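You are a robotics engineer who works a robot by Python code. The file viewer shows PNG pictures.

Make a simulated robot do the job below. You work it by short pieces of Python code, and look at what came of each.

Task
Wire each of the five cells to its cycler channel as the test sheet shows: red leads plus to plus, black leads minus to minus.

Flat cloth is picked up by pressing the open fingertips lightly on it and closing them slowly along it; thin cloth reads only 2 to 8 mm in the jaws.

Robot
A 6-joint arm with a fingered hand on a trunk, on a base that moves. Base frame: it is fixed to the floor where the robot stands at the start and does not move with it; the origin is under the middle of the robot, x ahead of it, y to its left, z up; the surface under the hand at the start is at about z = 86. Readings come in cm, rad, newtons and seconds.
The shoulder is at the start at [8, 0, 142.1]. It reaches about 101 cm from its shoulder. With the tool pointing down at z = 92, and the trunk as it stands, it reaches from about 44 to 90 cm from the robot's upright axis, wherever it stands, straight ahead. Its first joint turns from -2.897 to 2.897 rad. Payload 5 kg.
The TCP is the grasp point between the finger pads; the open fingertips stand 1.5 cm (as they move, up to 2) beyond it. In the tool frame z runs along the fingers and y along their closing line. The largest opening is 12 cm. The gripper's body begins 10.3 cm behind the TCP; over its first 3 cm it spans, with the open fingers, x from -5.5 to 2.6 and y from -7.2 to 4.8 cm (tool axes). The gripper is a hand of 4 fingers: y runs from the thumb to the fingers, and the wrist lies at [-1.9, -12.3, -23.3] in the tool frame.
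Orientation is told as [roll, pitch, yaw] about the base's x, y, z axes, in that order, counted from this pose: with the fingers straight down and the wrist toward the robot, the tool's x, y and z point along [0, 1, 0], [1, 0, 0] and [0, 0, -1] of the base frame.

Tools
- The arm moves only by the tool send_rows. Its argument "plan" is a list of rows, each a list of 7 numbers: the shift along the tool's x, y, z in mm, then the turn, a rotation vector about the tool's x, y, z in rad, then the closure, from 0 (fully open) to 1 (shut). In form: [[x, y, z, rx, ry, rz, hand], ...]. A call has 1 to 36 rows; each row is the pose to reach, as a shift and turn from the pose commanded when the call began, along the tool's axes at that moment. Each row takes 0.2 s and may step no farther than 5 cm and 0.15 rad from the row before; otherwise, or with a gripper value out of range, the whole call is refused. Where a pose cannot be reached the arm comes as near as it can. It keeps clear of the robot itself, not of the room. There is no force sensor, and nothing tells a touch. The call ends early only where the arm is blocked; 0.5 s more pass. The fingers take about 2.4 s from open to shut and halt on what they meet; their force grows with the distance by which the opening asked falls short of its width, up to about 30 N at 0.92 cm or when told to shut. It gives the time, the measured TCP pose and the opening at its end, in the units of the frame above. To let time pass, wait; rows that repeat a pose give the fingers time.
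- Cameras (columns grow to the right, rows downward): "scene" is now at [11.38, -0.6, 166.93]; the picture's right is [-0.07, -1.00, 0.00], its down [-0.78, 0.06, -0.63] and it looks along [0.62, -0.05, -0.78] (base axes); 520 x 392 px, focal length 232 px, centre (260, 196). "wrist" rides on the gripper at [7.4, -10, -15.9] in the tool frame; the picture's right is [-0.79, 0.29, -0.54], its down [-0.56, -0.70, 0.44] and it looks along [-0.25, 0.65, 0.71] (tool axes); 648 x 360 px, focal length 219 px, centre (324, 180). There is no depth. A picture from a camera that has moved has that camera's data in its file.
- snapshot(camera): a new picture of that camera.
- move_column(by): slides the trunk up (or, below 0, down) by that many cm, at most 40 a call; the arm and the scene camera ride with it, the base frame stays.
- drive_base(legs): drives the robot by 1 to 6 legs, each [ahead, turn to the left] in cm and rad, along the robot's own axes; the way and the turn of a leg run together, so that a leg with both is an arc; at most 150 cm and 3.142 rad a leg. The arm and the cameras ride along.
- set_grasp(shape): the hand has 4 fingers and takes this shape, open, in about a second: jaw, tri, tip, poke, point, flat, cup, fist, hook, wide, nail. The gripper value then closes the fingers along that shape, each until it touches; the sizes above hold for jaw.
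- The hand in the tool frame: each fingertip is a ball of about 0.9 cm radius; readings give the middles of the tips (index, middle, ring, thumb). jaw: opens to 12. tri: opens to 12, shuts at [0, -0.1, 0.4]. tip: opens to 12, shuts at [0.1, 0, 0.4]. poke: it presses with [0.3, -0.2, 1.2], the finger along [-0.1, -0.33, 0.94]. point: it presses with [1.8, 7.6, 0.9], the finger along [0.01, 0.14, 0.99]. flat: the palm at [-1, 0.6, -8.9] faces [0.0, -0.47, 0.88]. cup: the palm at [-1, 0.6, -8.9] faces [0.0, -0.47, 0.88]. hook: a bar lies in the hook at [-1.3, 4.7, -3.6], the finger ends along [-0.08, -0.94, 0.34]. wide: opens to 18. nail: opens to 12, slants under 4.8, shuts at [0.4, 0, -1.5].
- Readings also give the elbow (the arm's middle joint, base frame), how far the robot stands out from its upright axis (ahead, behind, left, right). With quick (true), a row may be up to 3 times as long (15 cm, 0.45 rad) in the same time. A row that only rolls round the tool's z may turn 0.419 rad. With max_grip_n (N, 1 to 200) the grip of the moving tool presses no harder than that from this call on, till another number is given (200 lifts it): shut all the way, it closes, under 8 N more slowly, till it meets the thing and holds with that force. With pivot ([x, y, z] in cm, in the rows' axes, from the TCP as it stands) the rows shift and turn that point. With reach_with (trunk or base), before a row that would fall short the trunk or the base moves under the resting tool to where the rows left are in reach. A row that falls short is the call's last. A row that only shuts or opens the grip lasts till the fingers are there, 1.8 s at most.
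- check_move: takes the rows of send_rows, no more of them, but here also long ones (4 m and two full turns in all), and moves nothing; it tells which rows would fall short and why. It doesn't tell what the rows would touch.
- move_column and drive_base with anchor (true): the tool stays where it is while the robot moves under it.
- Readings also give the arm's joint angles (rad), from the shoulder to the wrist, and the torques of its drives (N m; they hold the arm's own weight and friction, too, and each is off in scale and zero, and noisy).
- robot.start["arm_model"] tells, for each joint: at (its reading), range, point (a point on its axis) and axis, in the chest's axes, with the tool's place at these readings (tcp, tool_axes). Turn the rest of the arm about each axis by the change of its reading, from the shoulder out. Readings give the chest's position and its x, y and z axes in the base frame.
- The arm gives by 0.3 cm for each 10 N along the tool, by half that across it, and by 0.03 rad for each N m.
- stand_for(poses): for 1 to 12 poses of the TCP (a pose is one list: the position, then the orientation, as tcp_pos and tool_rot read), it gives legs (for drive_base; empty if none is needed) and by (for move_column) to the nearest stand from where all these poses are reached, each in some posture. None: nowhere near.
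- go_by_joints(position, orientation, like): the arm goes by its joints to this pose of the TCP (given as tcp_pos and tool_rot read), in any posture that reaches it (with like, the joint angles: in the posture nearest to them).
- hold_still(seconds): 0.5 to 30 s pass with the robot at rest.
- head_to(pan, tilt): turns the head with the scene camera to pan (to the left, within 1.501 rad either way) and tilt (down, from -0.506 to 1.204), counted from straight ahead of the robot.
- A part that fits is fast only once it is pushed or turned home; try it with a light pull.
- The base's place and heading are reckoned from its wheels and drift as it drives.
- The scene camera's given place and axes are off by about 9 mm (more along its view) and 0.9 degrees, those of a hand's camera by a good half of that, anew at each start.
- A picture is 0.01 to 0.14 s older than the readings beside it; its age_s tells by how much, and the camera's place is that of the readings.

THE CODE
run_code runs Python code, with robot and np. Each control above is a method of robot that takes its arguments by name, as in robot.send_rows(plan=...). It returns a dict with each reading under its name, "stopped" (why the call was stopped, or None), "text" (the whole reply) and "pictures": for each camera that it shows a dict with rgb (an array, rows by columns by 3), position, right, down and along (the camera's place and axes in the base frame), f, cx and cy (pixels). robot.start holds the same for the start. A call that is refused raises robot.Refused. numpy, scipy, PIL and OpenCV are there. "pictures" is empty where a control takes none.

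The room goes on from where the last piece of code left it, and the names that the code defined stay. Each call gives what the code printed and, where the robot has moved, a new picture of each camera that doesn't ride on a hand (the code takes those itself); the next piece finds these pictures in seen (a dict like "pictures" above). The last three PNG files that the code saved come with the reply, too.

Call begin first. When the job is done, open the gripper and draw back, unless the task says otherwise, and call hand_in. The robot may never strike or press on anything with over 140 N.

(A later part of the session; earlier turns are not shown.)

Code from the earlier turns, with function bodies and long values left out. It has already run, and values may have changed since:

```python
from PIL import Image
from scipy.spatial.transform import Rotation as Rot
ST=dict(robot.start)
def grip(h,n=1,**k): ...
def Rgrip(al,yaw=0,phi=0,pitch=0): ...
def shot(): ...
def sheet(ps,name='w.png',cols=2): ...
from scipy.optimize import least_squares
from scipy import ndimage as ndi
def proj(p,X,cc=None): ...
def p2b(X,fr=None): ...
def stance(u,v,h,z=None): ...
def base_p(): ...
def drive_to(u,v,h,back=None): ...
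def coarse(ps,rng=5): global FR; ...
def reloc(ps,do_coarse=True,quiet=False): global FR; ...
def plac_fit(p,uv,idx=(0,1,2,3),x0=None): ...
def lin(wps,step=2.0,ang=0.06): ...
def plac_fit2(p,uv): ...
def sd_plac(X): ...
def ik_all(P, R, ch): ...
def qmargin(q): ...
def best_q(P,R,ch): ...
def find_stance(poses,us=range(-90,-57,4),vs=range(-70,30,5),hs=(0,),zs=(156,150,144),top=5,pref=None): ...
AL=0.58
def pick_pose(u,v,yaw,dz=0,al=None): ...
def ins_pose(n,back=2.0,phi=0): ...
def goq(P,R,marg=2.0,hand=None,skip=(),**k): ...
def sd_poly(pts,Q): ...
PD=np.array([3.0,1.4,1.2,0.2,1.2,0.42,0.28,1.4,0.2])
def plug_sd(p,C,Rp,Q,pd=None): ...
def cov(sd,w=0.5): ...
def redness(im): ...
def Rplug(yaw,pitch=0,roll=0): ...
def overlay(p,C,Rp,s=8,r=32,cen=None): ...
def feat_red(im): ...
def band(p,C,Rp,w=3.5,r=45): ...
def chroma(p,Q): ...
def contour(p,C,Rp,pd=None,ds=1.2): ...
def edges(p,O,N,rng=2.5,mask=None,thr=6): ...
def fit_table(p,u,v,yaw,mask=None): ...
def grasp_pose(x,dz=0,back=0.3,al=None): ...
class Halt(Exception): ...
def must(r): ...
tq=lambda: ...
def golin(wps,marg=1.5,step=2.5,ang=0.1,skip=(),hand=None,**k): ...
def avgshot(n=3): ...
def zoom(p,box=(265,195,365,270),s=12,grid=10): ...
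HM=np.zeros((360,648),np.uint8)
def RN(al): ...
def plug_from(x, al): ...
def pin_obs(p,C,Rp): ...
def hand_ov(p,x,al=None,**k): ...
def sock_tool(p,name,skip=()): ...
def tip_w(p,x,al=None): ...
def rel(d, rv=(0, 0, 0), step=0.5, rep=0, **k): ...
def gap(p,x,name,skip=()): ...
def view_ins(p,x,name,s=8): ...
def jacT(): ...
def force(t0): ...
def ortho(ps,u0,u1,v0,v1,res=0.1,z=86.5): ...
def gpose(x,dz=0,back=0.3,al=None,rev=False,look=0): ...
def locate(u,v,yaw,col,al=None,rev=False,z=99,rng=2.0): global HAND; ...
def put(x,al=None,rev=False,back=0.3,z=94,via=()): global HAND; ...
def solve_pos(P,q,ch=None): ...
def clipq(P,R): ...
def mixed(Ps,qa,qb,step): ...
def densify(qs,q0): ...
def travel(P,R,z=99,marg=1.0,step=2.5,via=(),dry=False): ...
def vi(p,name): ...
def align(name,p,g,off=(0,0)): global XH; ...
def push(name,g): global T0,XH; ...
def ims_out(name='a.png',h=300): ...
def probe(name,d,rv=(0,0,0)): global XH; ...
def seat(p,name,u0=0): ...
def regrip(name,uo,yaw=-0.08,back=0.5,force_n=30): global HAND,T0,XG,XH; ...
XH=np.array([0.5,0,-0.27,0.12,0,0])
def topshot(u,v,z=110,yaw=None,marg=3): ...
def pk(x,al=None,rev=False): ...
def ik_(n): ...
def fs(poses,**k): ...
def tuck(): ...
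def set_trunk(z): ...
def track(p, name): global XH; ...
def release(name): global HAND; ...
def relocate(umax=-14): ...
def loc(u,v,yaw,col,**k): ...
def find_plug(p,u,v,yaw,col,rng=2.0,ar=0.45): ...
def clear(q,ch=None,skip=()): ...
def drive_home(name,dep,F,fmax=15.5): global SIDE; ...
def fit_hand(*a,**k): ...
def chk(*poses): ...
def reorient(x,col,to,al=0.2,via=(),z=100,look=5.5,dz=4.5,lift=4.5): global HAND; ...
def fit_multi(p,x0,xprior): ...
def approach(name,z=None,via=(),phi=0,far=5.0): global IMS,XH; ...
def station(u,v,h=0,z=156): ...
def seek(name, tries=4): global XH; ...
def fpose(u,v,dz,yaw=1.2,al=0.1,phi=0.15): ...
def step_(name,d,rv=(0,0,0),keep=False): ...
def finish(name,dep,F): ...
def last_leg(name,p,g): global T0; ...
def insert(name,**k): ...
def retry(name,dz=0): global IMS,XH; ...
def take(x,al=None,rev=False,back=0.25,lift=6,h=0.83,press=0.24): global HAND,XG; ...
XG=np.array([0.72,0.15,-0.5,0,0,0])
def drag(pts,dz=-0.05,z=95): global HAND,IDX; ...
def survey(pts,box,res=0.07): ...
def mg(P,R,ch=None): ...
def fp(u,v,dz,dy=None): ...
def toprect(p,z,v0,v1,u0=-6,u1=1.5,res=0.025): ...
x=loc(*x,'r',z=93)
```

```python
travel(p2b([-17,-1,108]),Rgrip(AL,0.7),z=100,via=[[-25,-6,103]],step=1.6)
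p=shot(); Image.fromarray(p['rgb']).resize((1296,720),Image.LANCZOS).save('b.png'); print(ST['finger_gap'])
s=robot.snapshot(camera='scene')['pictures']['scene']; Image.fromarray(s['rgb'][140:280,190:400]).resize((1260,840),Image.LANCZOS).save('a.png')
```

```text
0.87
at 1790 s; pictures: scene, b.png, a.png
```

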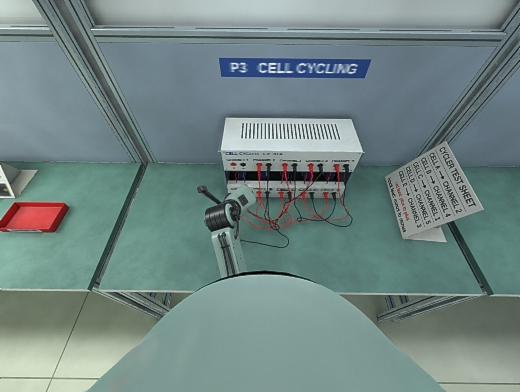

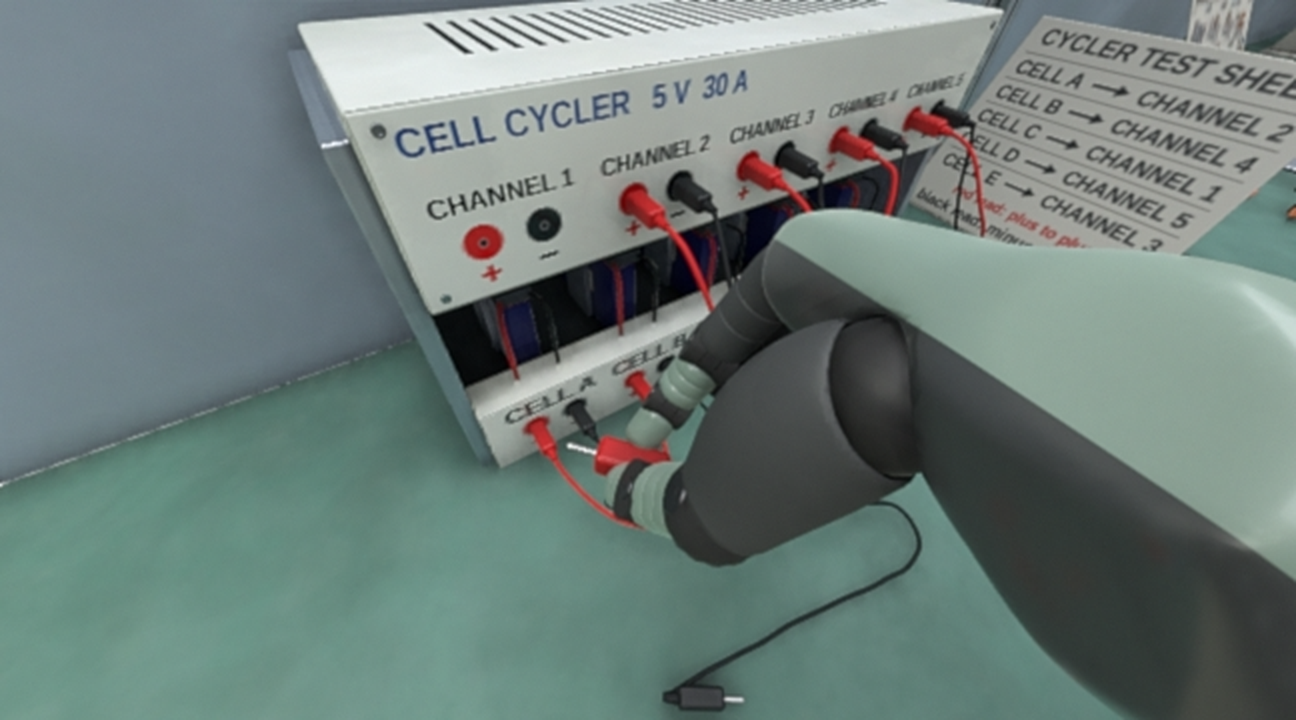

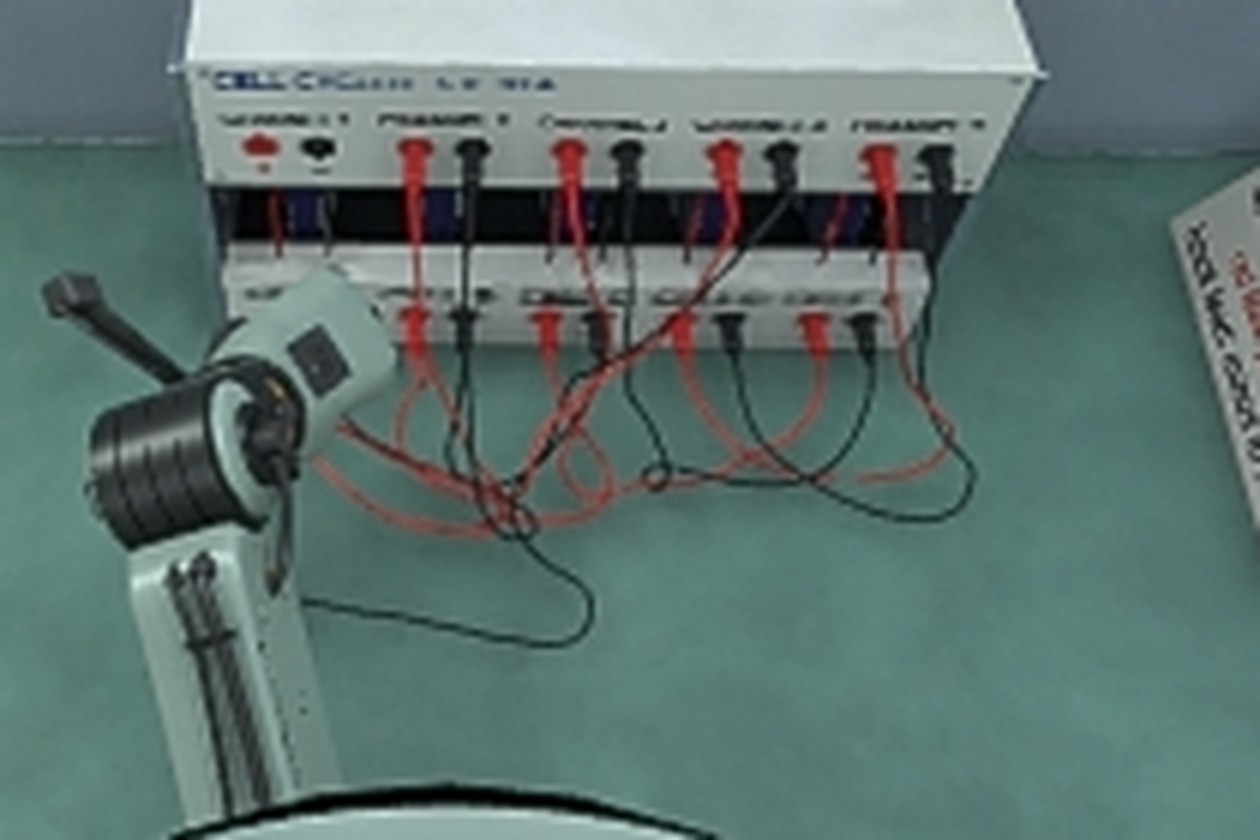

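```python
ok=insert('1+',z=110); print(ok)
if ok: rel([-9,0,2],step=2.5)
```

```text
inhand [ 0.61  0.1  -0.55  0.   -0.02  0.02] 14.7
far [ 4.93  0.02 -0.06] ['1+', '1-']
  inhand [ 0.693  0.143 -0.565 -0.004 -0.024  0.041] nE 18 0 rms 0.3 yaw_f 0.036 mid [ 0.349  0.135 -0.286]
near [ 1.2   0.06 -0.02] ['1+', '1-']
last [ 0.31  0.22 -0.15] [ 0.77  0.05 -0.52 -0.08 -0.05  0.09]
  d [0.71, 0.0, 0.0] depth -0.04 [0.02 0.02] tcp [ -3.48   0.06 109.95] F [6. 1. 1.] yp [-0.05 -0.05] gap 0.7 
MISS, backing off
False
at 1800 s; pictures: scene, a.png
```

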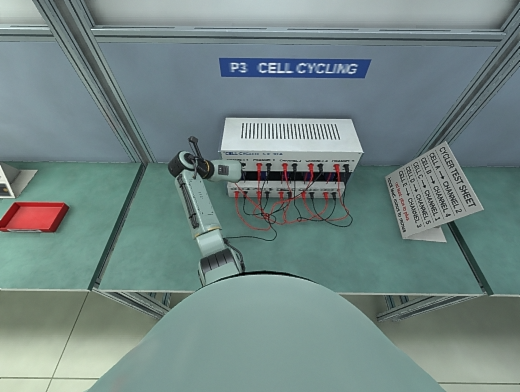

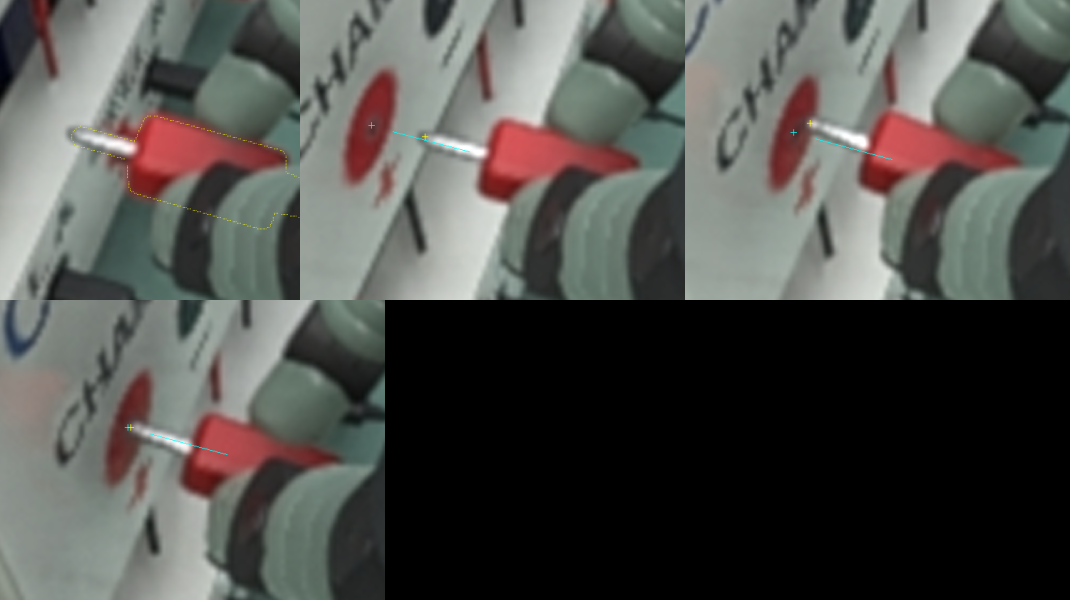

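```python
p=avgshot(3); Image.fromarray(zoom(p,(250,180,370,270),9,0)).save('b.png'); print(ST['finger_gap'],XG,XH)
S_=[robot.snapshot(camera='scene')['pictures']['scene']['rgb'].astype(float) for _ in range(4)]; Image.fromarray(np.mean(S_,0).astype(np.uint8)[150:250,205:345]).resize((1260,900),Image.LANCZOS).save('a.png')
```

```text
0.85 [ 0.52  0.11 -0.6   0.    0.    0.  ] [ 0.51  0.27 -0.59 -0.05 -0.05  0.06]
at 1800 s; pictures: scene, b.png, a.png
```

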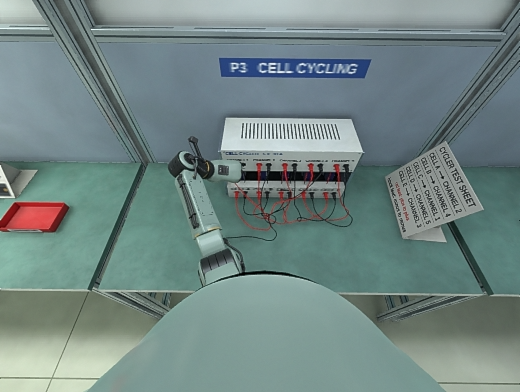

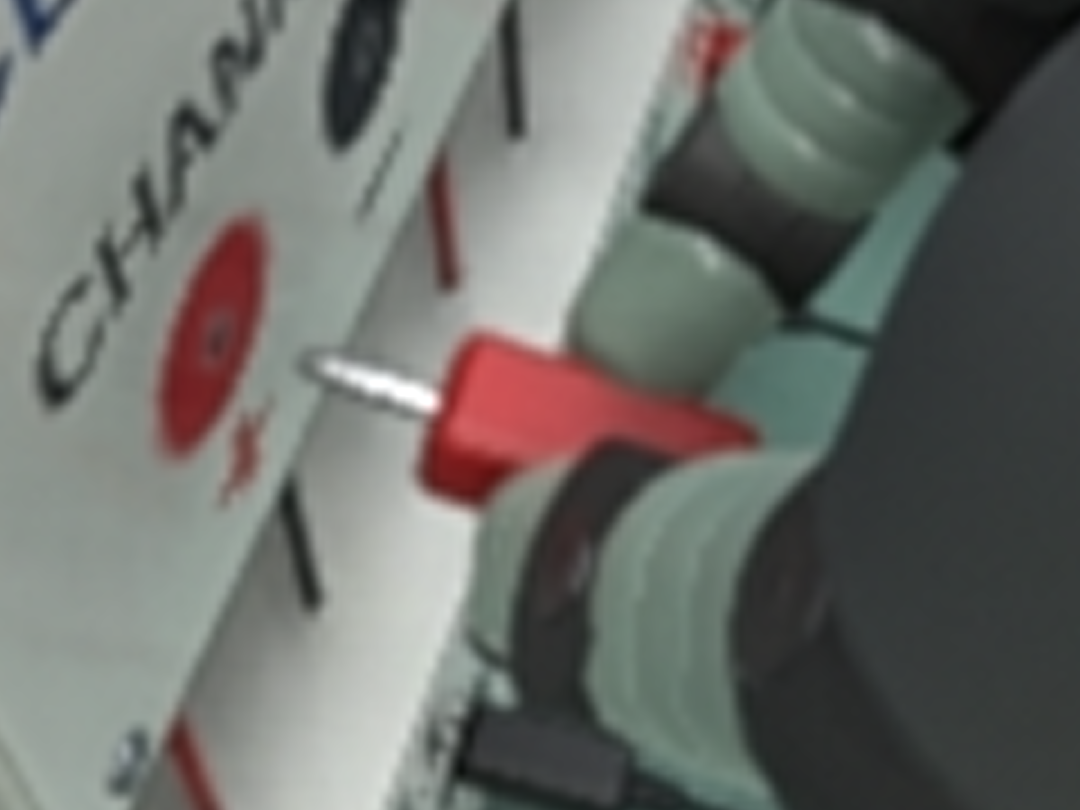

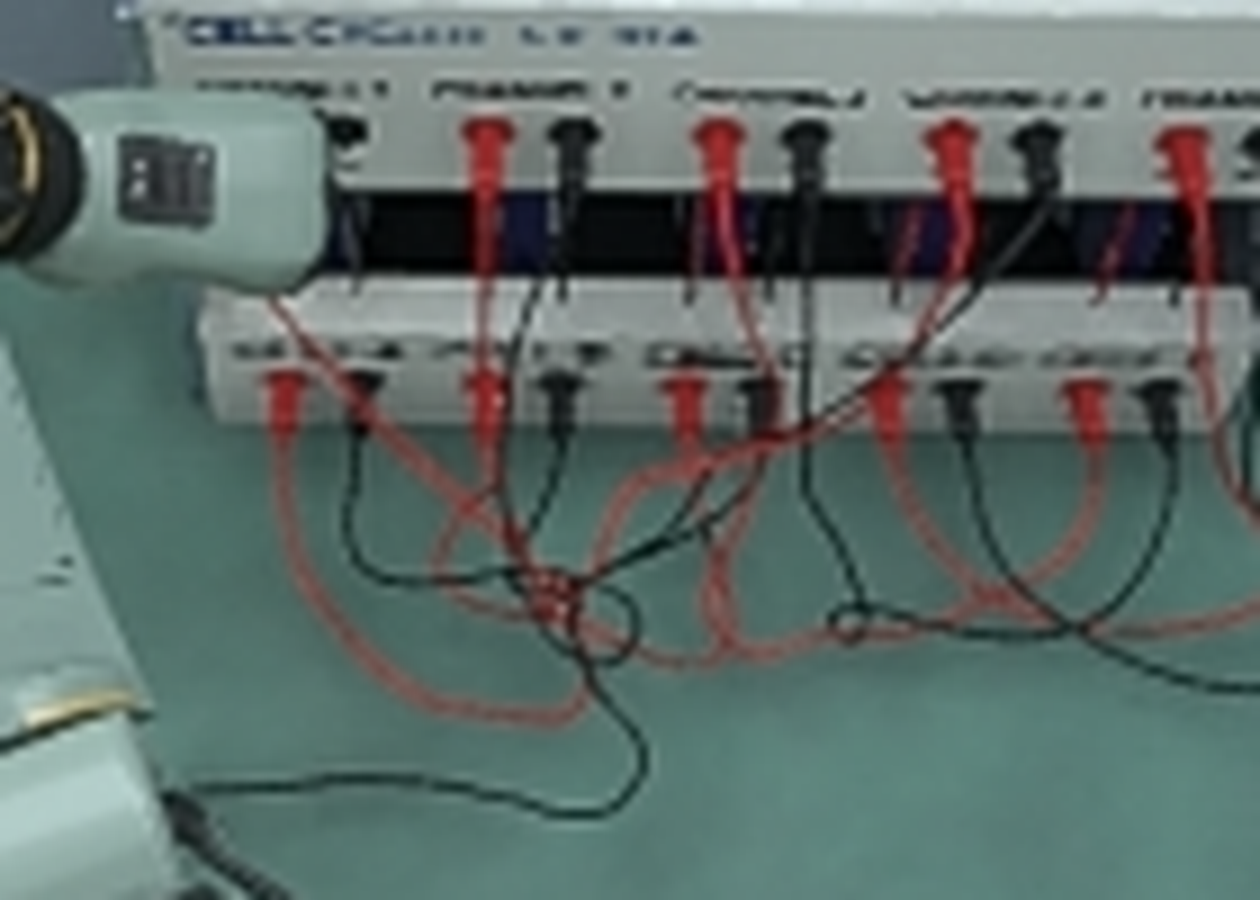

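```python
rel([-6,1,0],step=1.5)
travel(p2b([-15,5,96]),Rgrip(AL,1.0),z=90,via=[[-14,3,103]],step=1.6) if False else golin([(p2b([-14,4,104]),Rgrip(AL,0.6)),(p2b([-15,9,94]),Rgrip(AL,1.2)),(p2b([-15,17,91]),Rgrip(AL,1.3))],marg=0.5,step=1.5)
p=shot(); Image.fromarray(zoom(p,(250,180,370,270),6,0)).save('b.png'); print(ST['finger_gap'])
S_=[robot.snapshot(camera='scene')['pictures']['scene']['rgb'].astype(float) for _ in range(3)]; Image.fromarray(np.mean(S_,0).astype(np.uint8)[150:260,185:345]).resize((1280,880),Image.LANCZOS).save('a.png')
```

```text
0.81
at 1807 s; pictures: scene, b.png, a.png
```

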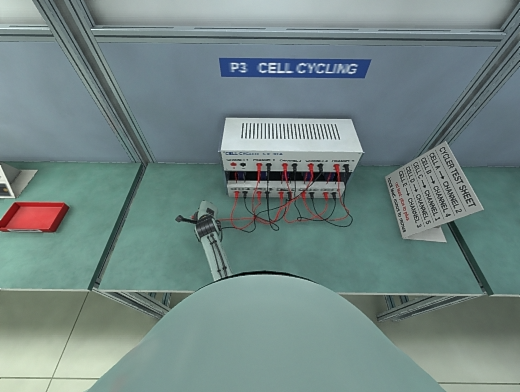

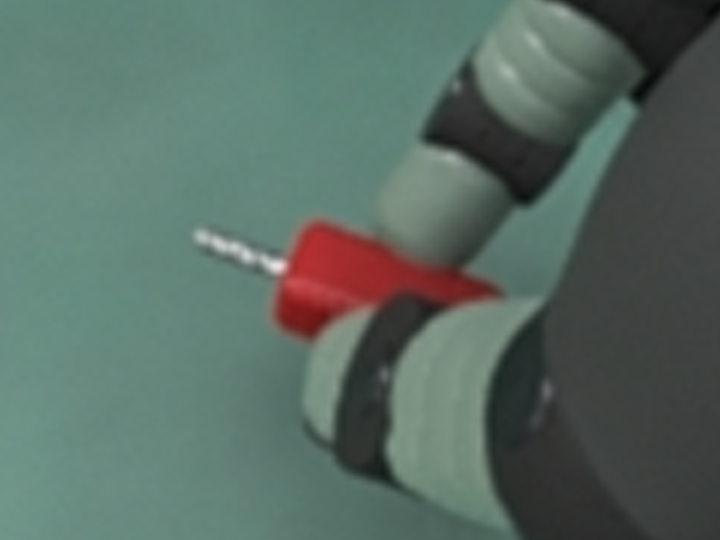

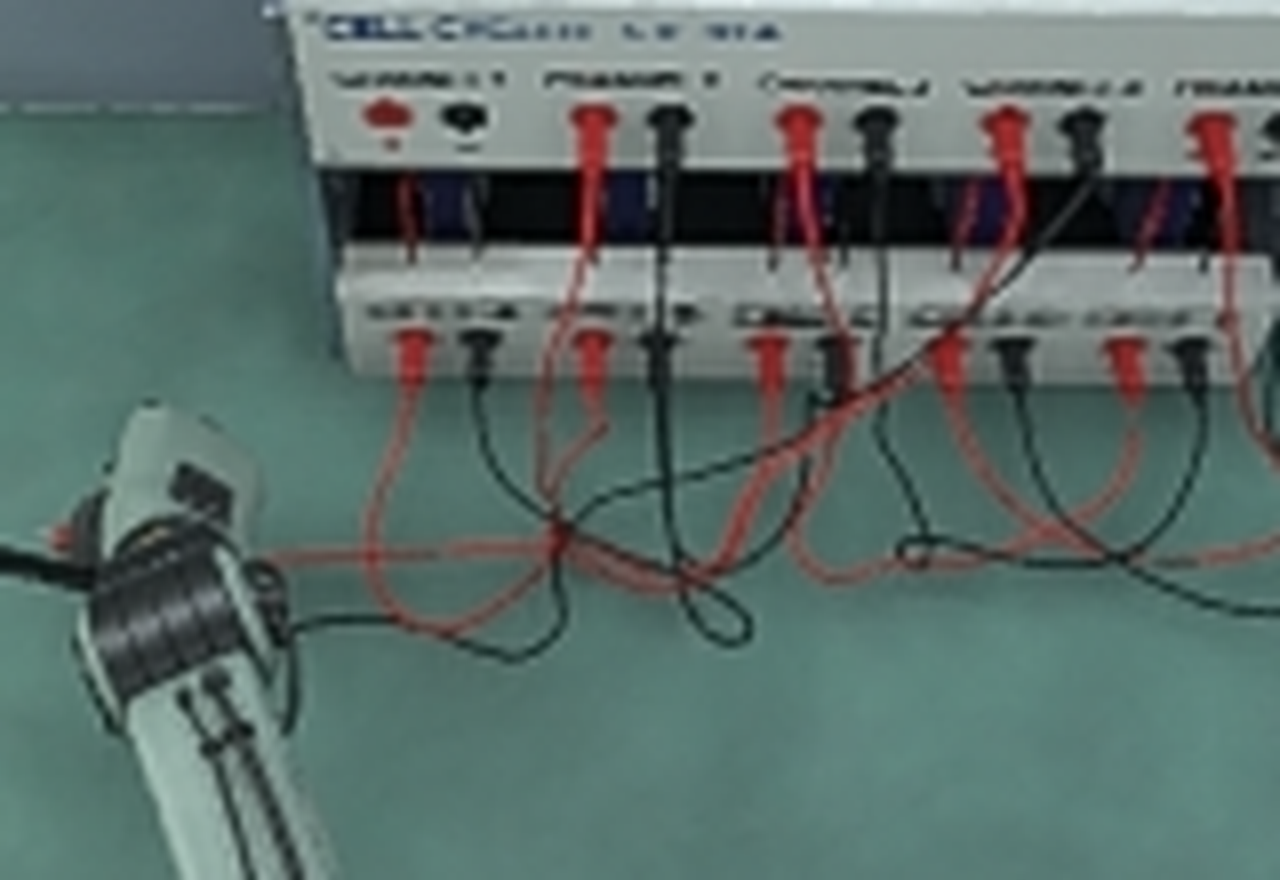

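```python
to=np.array([-15,19,1.4]); put(to,z=89.5)
M=survey([(-18,5,103),(-20,-10,108)],(-36,4,-30,28),0.05)
Image.fromarray(M[1]['rgb']).resize((1296,720),Image.LANCZOS).save('b.png')
```

```text
at 1819 s; pictures: scene, a.png, b.png
```

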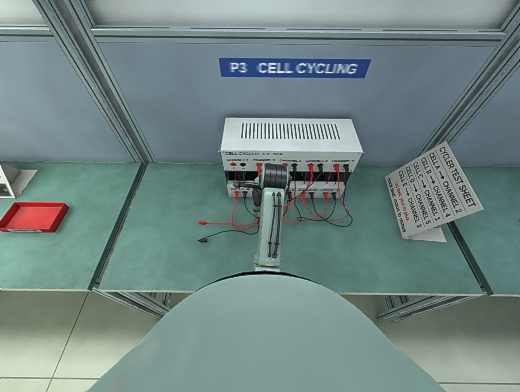

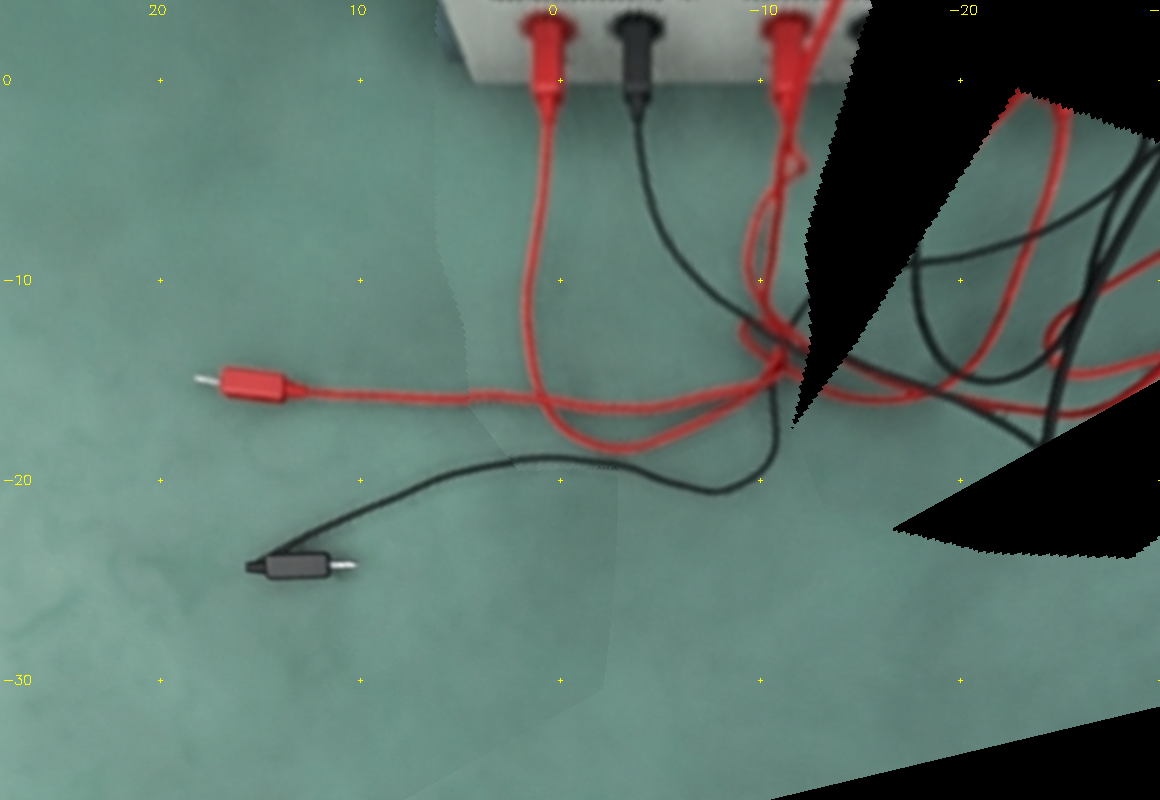

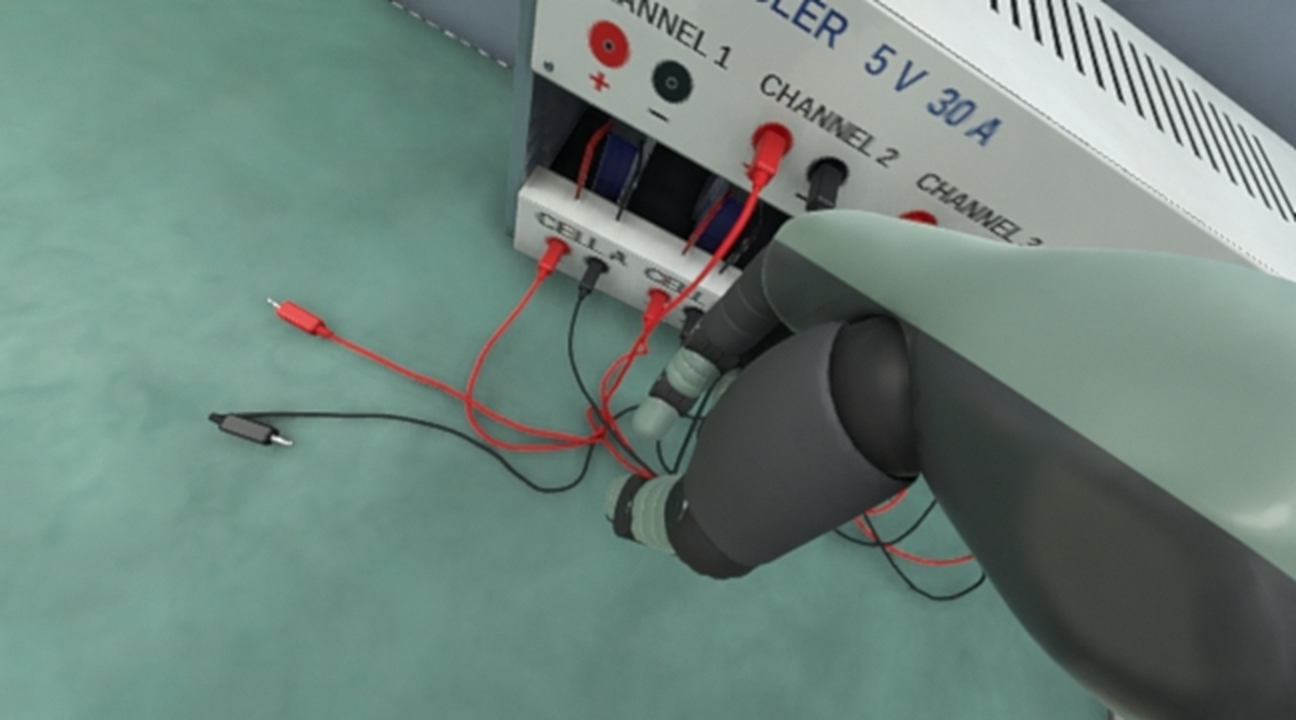

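```python
x=loc(-15.2,15.4,1.47,'r',z=102); p=take(x,back=0.35,press=0.08); PK0=p
```

```text
plug [-15.27  15.26   1.45] score 1.5 edges 49 0.11
gap 0.73 0.81 XG [ 0.64  0.09 -0.55] zraw -0.6 [0.18, 1.27, 0.55] [0.13, -1.44, 0.4]
at 1830 s; pictures: scene, c.png, b.png
```

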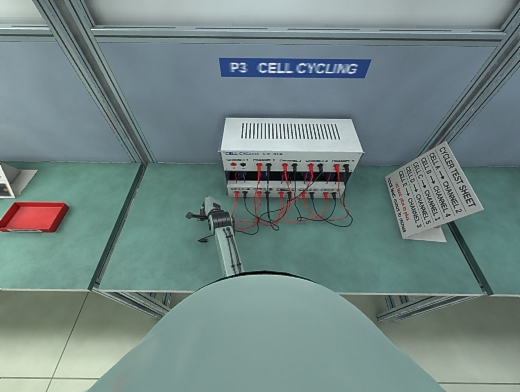

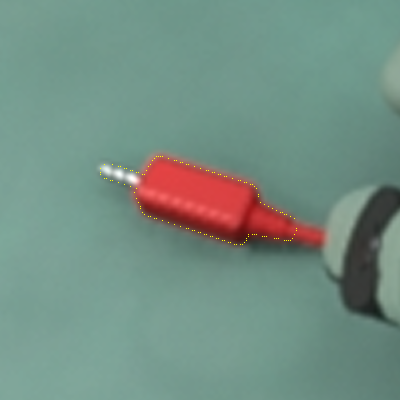

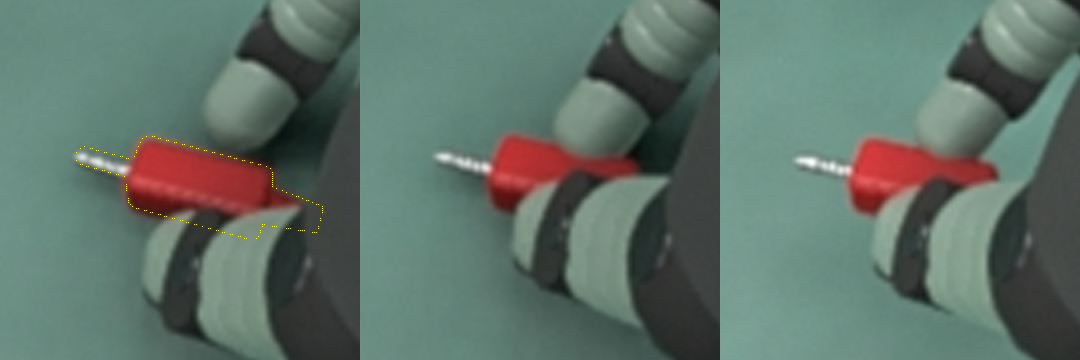

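```python
golin([(p2b([-15,6,100]),Rgrip(AL,0.8)),(p2b([-12,0,106.5]),Rgrip(AL,0.1))],marg=0.5,step=1.8); pA=shot()
p,g=approach('1+',z=106)
p,g=align('1+',p,g)
sheet([zoom(q,(265,183,355,273),5,0) for q in (PK0,pA,p)],'a.png',3); print(ST['finger_gap'])
```

```text
inhand [ 0.67 -0.23 -0.48 -0.04 -0.02 -0.  ] 14.3
far [ 4.98  0.3  -0.16] ['1+', '1-']
  inhand [ 0.688 -0.011 -0.476 -0.039 -0.048  0.078] nE 20 0 rms 0.51 yaw_f 0.036 mid [ 0.396  0.05  -0.267]
near [ 1.21 -0.05 -0.07] ['1+', '1-']
0.86
at 1842 s; pictures: scene, a.png
```

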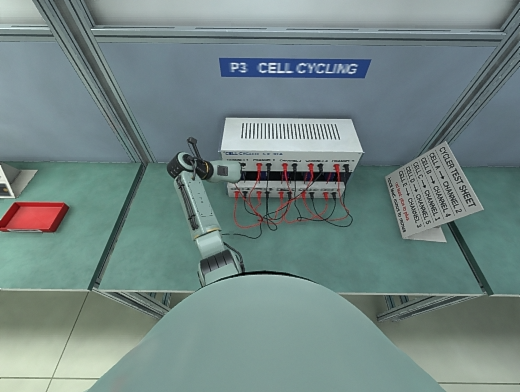

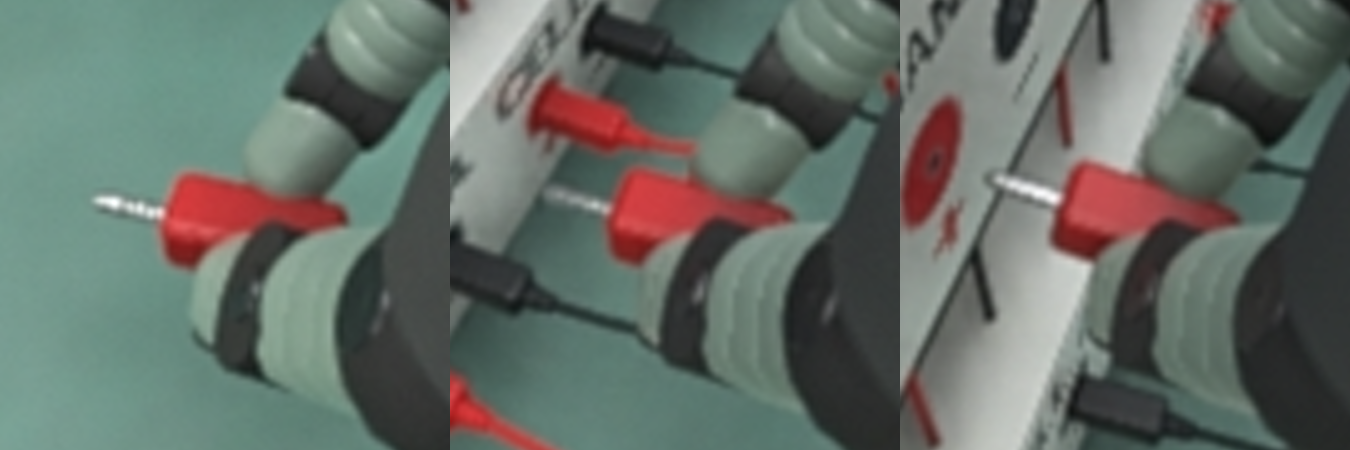

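```python
rel([-6,0,-1],step=1.5)
W=[(p2b([-17,-3,103]),Rgrip(AL,0.8)),(p2b([-28,-8,95]),Rgrip(AL,1.7)),(p2b([-38,-7,91.5]),Rgrip(AL,2.4)),(p2b([-40,0,91]),Rgrip(AL,2.4))]
chk(*W)
golin(W,marg=0.5,step=1.5); print(ST['finger_gap'])
p=shot(); Image.fromarray(zoom(p,(250,180,370,270),6,0)).save('b.png')
def scn(box=(185,150,345,290),n=3):
    S_=[robot.snapshot(camera='scene')['pictures']['scene']['rgb'].astype(float) for _ in range(n)]; k=int(1280/(box[2]-box[0]))
    Image.fromarray(np.mean(S_,0).astype(np.uint8)[box[1]:box[3],box[0]:box[2]]).resize(((box[2]-box[0])*k,(box[3]-box[1])*k),Image.LANCZOS).save('a.png')
scn()
```

```text
(array([-0.2 , -0.06,  1.93, -0.29, -1.08,  1.21]), np.float64(1.51), {})
(array([ 0.37, -0.1 ,  1.74,  0.77, -1.29, -0.38]), np.float64(1.18), {})
(array([ 0.39, -0.01,  1.54,  0.82, -1.74, -0.95]), np.float64(1.06), {})
(array([ 0.22, -0.11,  1.63,  0.83, -1.61, -0.84]), np.float64(1.11), {})
0.88
at 1854 s; pictures: scene, b.png, a.png
```

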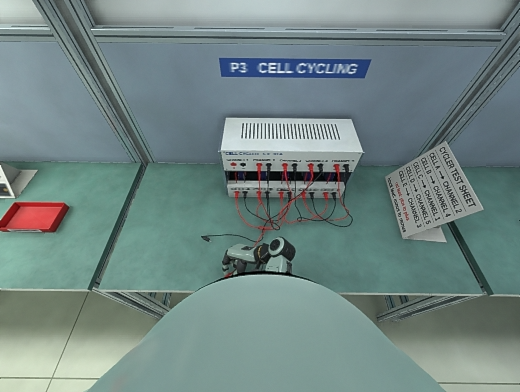

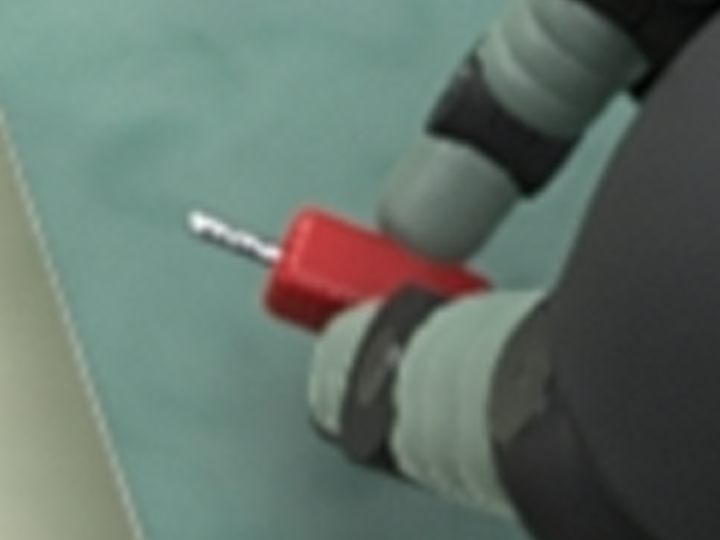

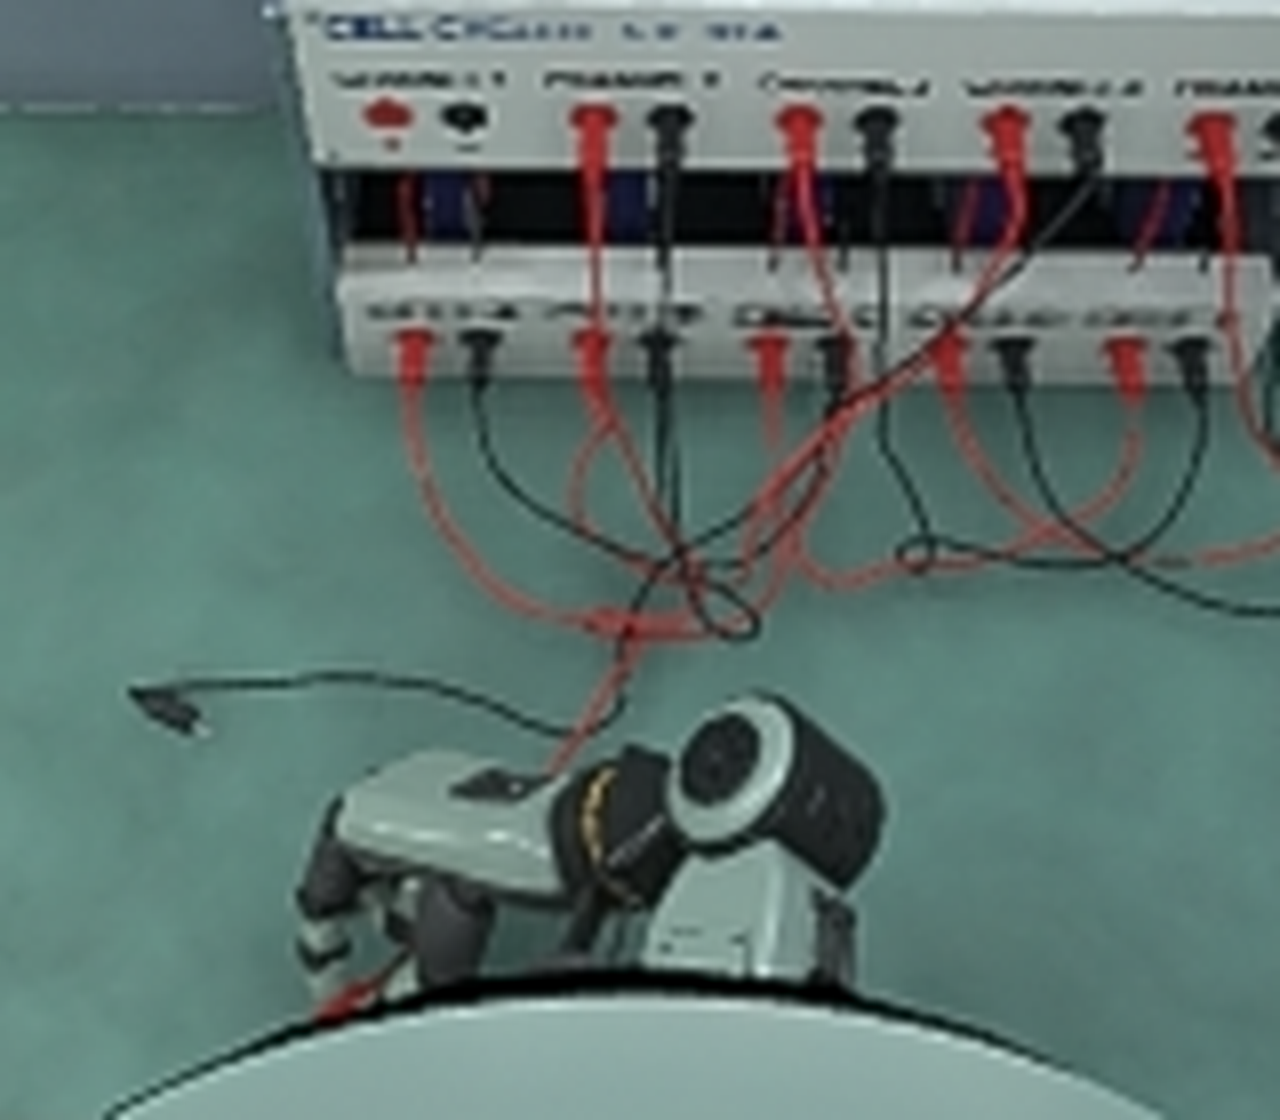

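```python
to=np.array([-39,1,2.3]); put(to,z=89.5)
ims=[]
for (u,v,z,yaw) in [(-25,-17,96,1.3),(-22,-17,97,2.2)]:
    travel(p2b([u,v,z]),Rgrip(0.2,yaw,0.2),z=99,marg=2,step=3); p=avgshot(3); ims.append(p)
Image.fromarray(ortho(ims[:1],-32,-4,-30,4,0.03)).save('a.png')
Image.fromarray(ims[0]['rgb']).resize((1296,720),Image.LANCZOS).save('b.png'); Image.fromarray(ims[1]['rgb']).resize((1296,720),Image.LANCZOS).save('c.png')
```

```text
at 1868 s; pictures: scene, a.png, b.png, c.png
```

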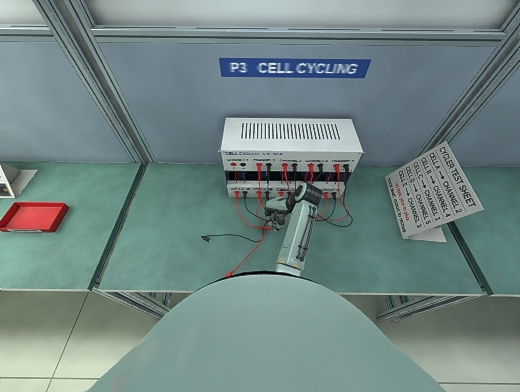

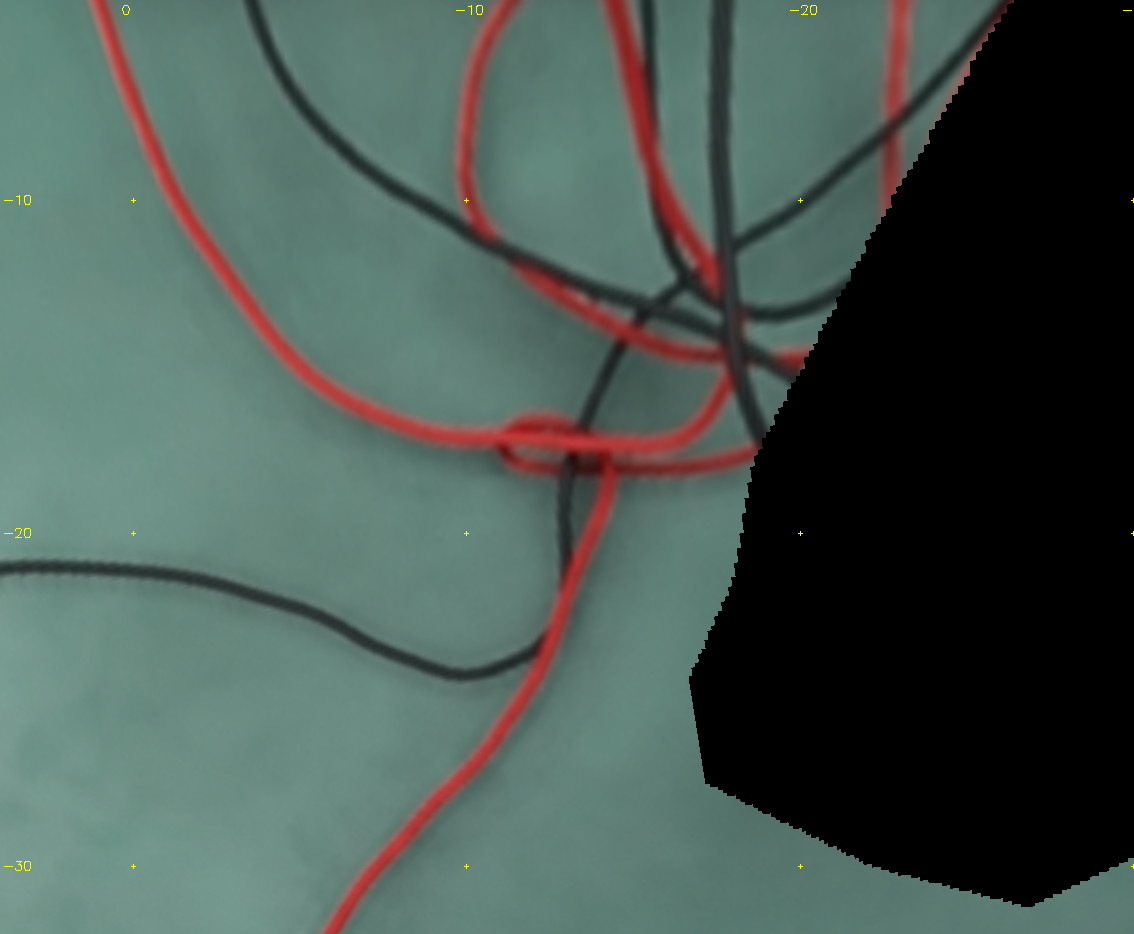

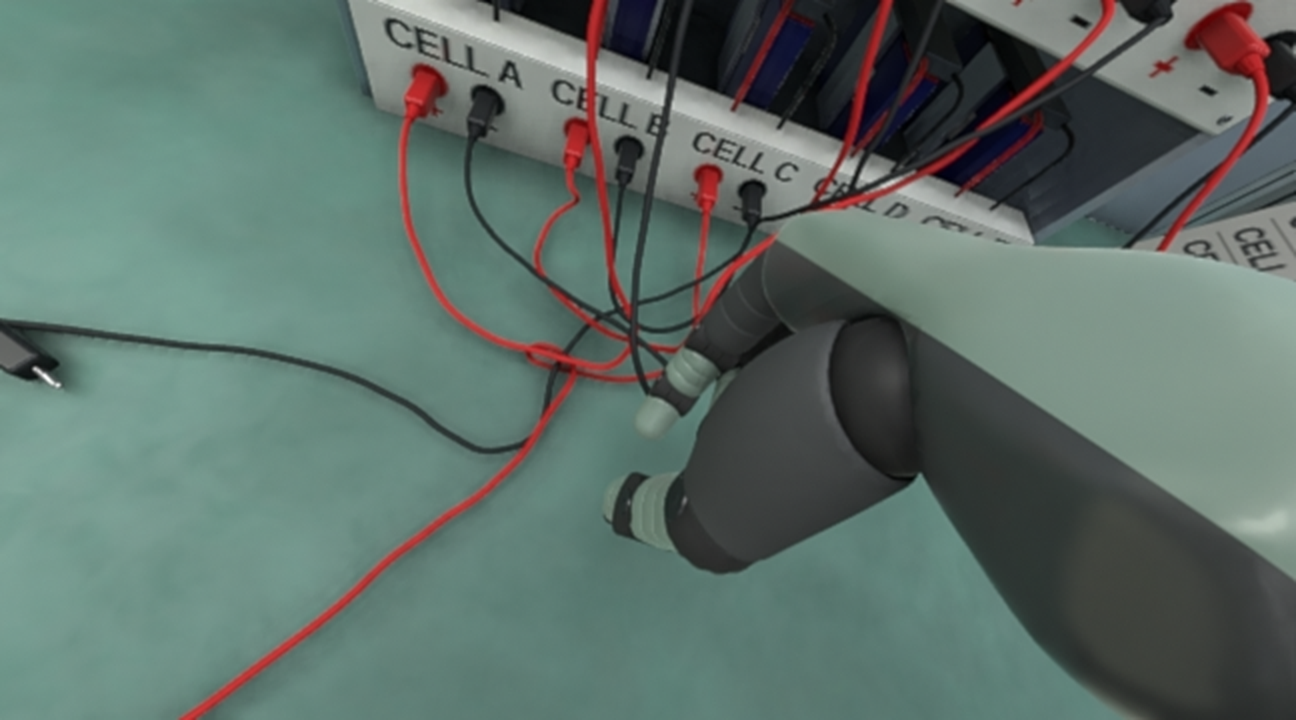

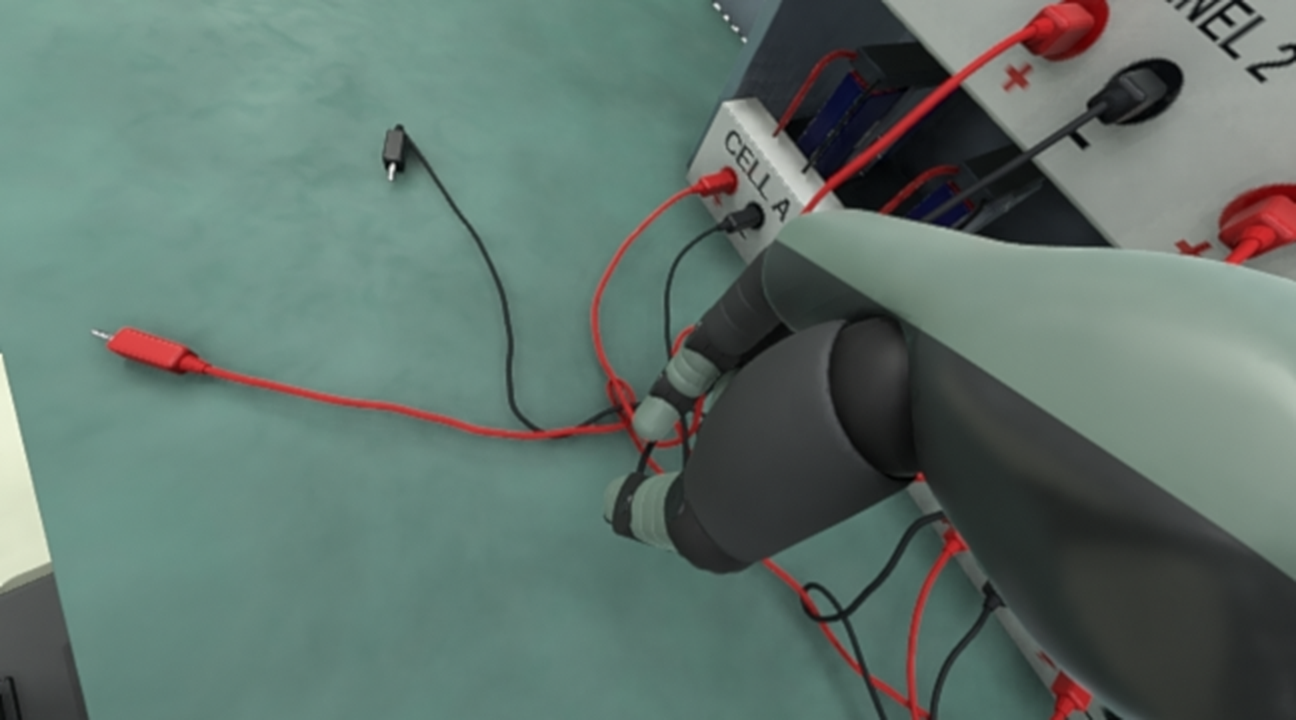

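```python
x=loc(-38.6,0.7,2.25,'r',z=100); p=take(x,back=0.85,press=-0.05); PK0=avgshot(3)
X0=fit_multi(PK0,XG-[0.1,0,0,0,0,0],XG); X0=fit_hand(PK0,X0,xprior=XG)
```

```text
plug [-39.36   1.03   2.31] score 1.47 edges 49 0.24
gap 0.67 0.72 XG [ 1.13 -0.04 -0.6 ] zraw -0.71 [0.2, 1.18, 0.54] [0.02, -1.58, 0.35]
  inhand [ 1.16  0.42 -0.59  0.08  0.01  0.03] 30.0
  inhand [ 1.155  0.415 -0.593  0.075  0.008  0.032] nE 25 9 rms 0.42 yaw_f 0.092 mid [ 0.336  0.2   -0.312]
at 1879 s; pictures: scene, c.png, b.png
```

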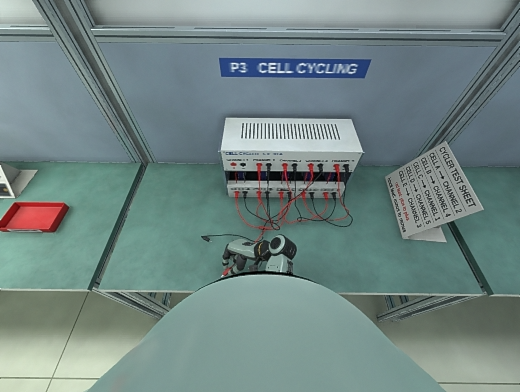

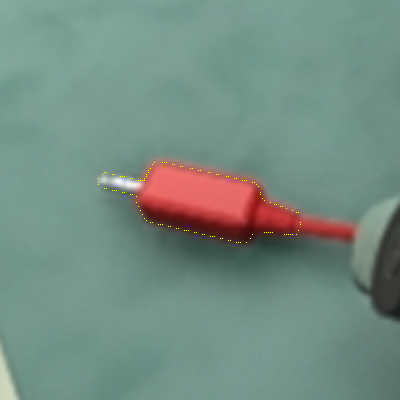

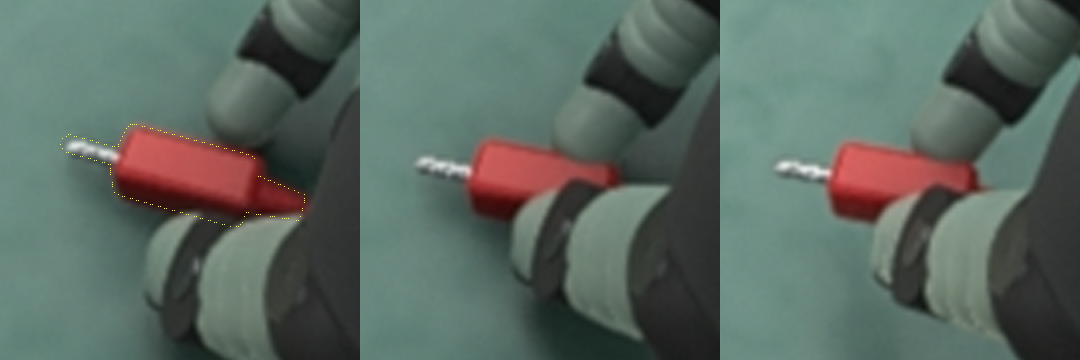

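```python
def fmid(p):
    N=RN(AL); ft=np.array(p['st']['fingertips']); ti,tt=N.T@ft[0],N.T@ft[3]; return (ti+tt)/2,np.arctan2(ti[0]-tt[0],tt[1]-ti[1])
def pitched(X0,th,piv,dy=0,dyaw=0,dx=0):
    Ry=Rot.from_euler('y',th).as_matrix(); c=piv+Ry@(X0[:3]+[dx,0,0]-piv)+[0,dy,0]
    return np.r_[c,X0[3]+dyaw,X0[4]+th,X0[5]]
def fit_pitch(p,X0,th0=0,show=True):
    P,R=p['tcp']; piv=fmid(PK0)[0]; best=None
    def W(y):
        c,Rt=plug_from(pitched(X0,y[0],piv,*y[1:]),AL); return P+R@c,R@Rt
    for t0 in (th0,th0-0.12,th0-0.24,th0+0.1):
        y=np.array([t0,0,0,0.])
        for rng in (3,2,2):
            E=edges(p,*contour(p,*W(y)),rng=rng,mask=HM); pts,end=pin_obs(p,*W(y))
            def res(y):
                C,Rp=W(y); o=[plug_sd(p,C,Rp,E)[0]/0.6] if len(E) else []
                a=proj(p,C+Rp[:,0]*PD[0]/2); b=proj(p,C+Rp[:,0]*(PD[0]/2+PD[7])); t=(b-a)/np.linalg.norm(b-a); n=np.array([-t[1],t[0]])
                o.append((pts-a)@n/0.7); o.append(y[1:]/[0.05,0.015,0.08]); return np.concatenate(o)
            s=least_squares(res,y,x_scale=0.1,loss='soft_l1'); y=s.x
        O,N=contour(p,*W(y)); m=HM[np.round(O[:,1]).astype(int),np.round(O[:,0]).astype(int)]==0; O,N=O[m],N[m]
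        g=p['rgb'][...,1].astype(np.float32); f=lambda X:ndi.map_coordinates(g,[X[:,1],X[:,0]],order=1)
        sc=np.clip(f(O+N*1.3)-f(O-N*1.3),-10,30).mean()
        if best is None or sc>best[0]+0.2: best=(sc,y,len(E),len(pts))
    y=best[1]
    if show: print('  pitch fit',y.round(3),'sc',round(float(best[0]),1),best[2:],'mid',fmid(p)[0].round(2),round(fmid(p)[1],3))
    return pitched(X0,y[0],piv,*y[1:])
fit_pitch(PK0,X0)
golin([(p2b([-30,12,91.5]),Rgrip(AL,1.9)),(p2b([-14,20,91.5]),Rgrip(AL,1.35)),(p2b([-13,9,100]),Rgrip(AL,0.8)),(p2b([-11,1,106.5]),Rgrip(AL,0.0))],marg=0.5,step=2); pA=avgshot(2)
XA=fit_pitch(pA,X0)
g,_=gap(pA,XA,'1+'); print(g); must(rel(g-[3.0,0,0],step=1.5)); p=avgshot(2); XH=fit_pitch(p,X0,XA[4]); print(gap(p,XH,'1+'))
sheet([hand_ov(q,X,s=6,r=38) for q,X in ((PK0,X0),(pA,XA),(p,XH))],'b.png',3); scn((195,150,345,260))
```

```text
pitch fit [-0.    0.01  0.   -0.  ] sc 30.0 (25, 9) mid [ 0.34  0.2  -0.31] 0.092
  pitch fit [-0.1  -0.34 -0.   -0.15] sc 29.7 (24, 7) mid [ 0.4   0.31 -0.27] 0.026
[ 7.22 -1.43  3.54]
  pitch fit [-0.1  -0.19 -0.   -0.22] sc 28.9 (23, 0) mid [ 0.4   0.31 -0.27] 0.026
(array([ 2.93,  0.01, -0.14]), ['1+', '1-'])
at 1889 s; pictures: scene, b.png, a.png
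```

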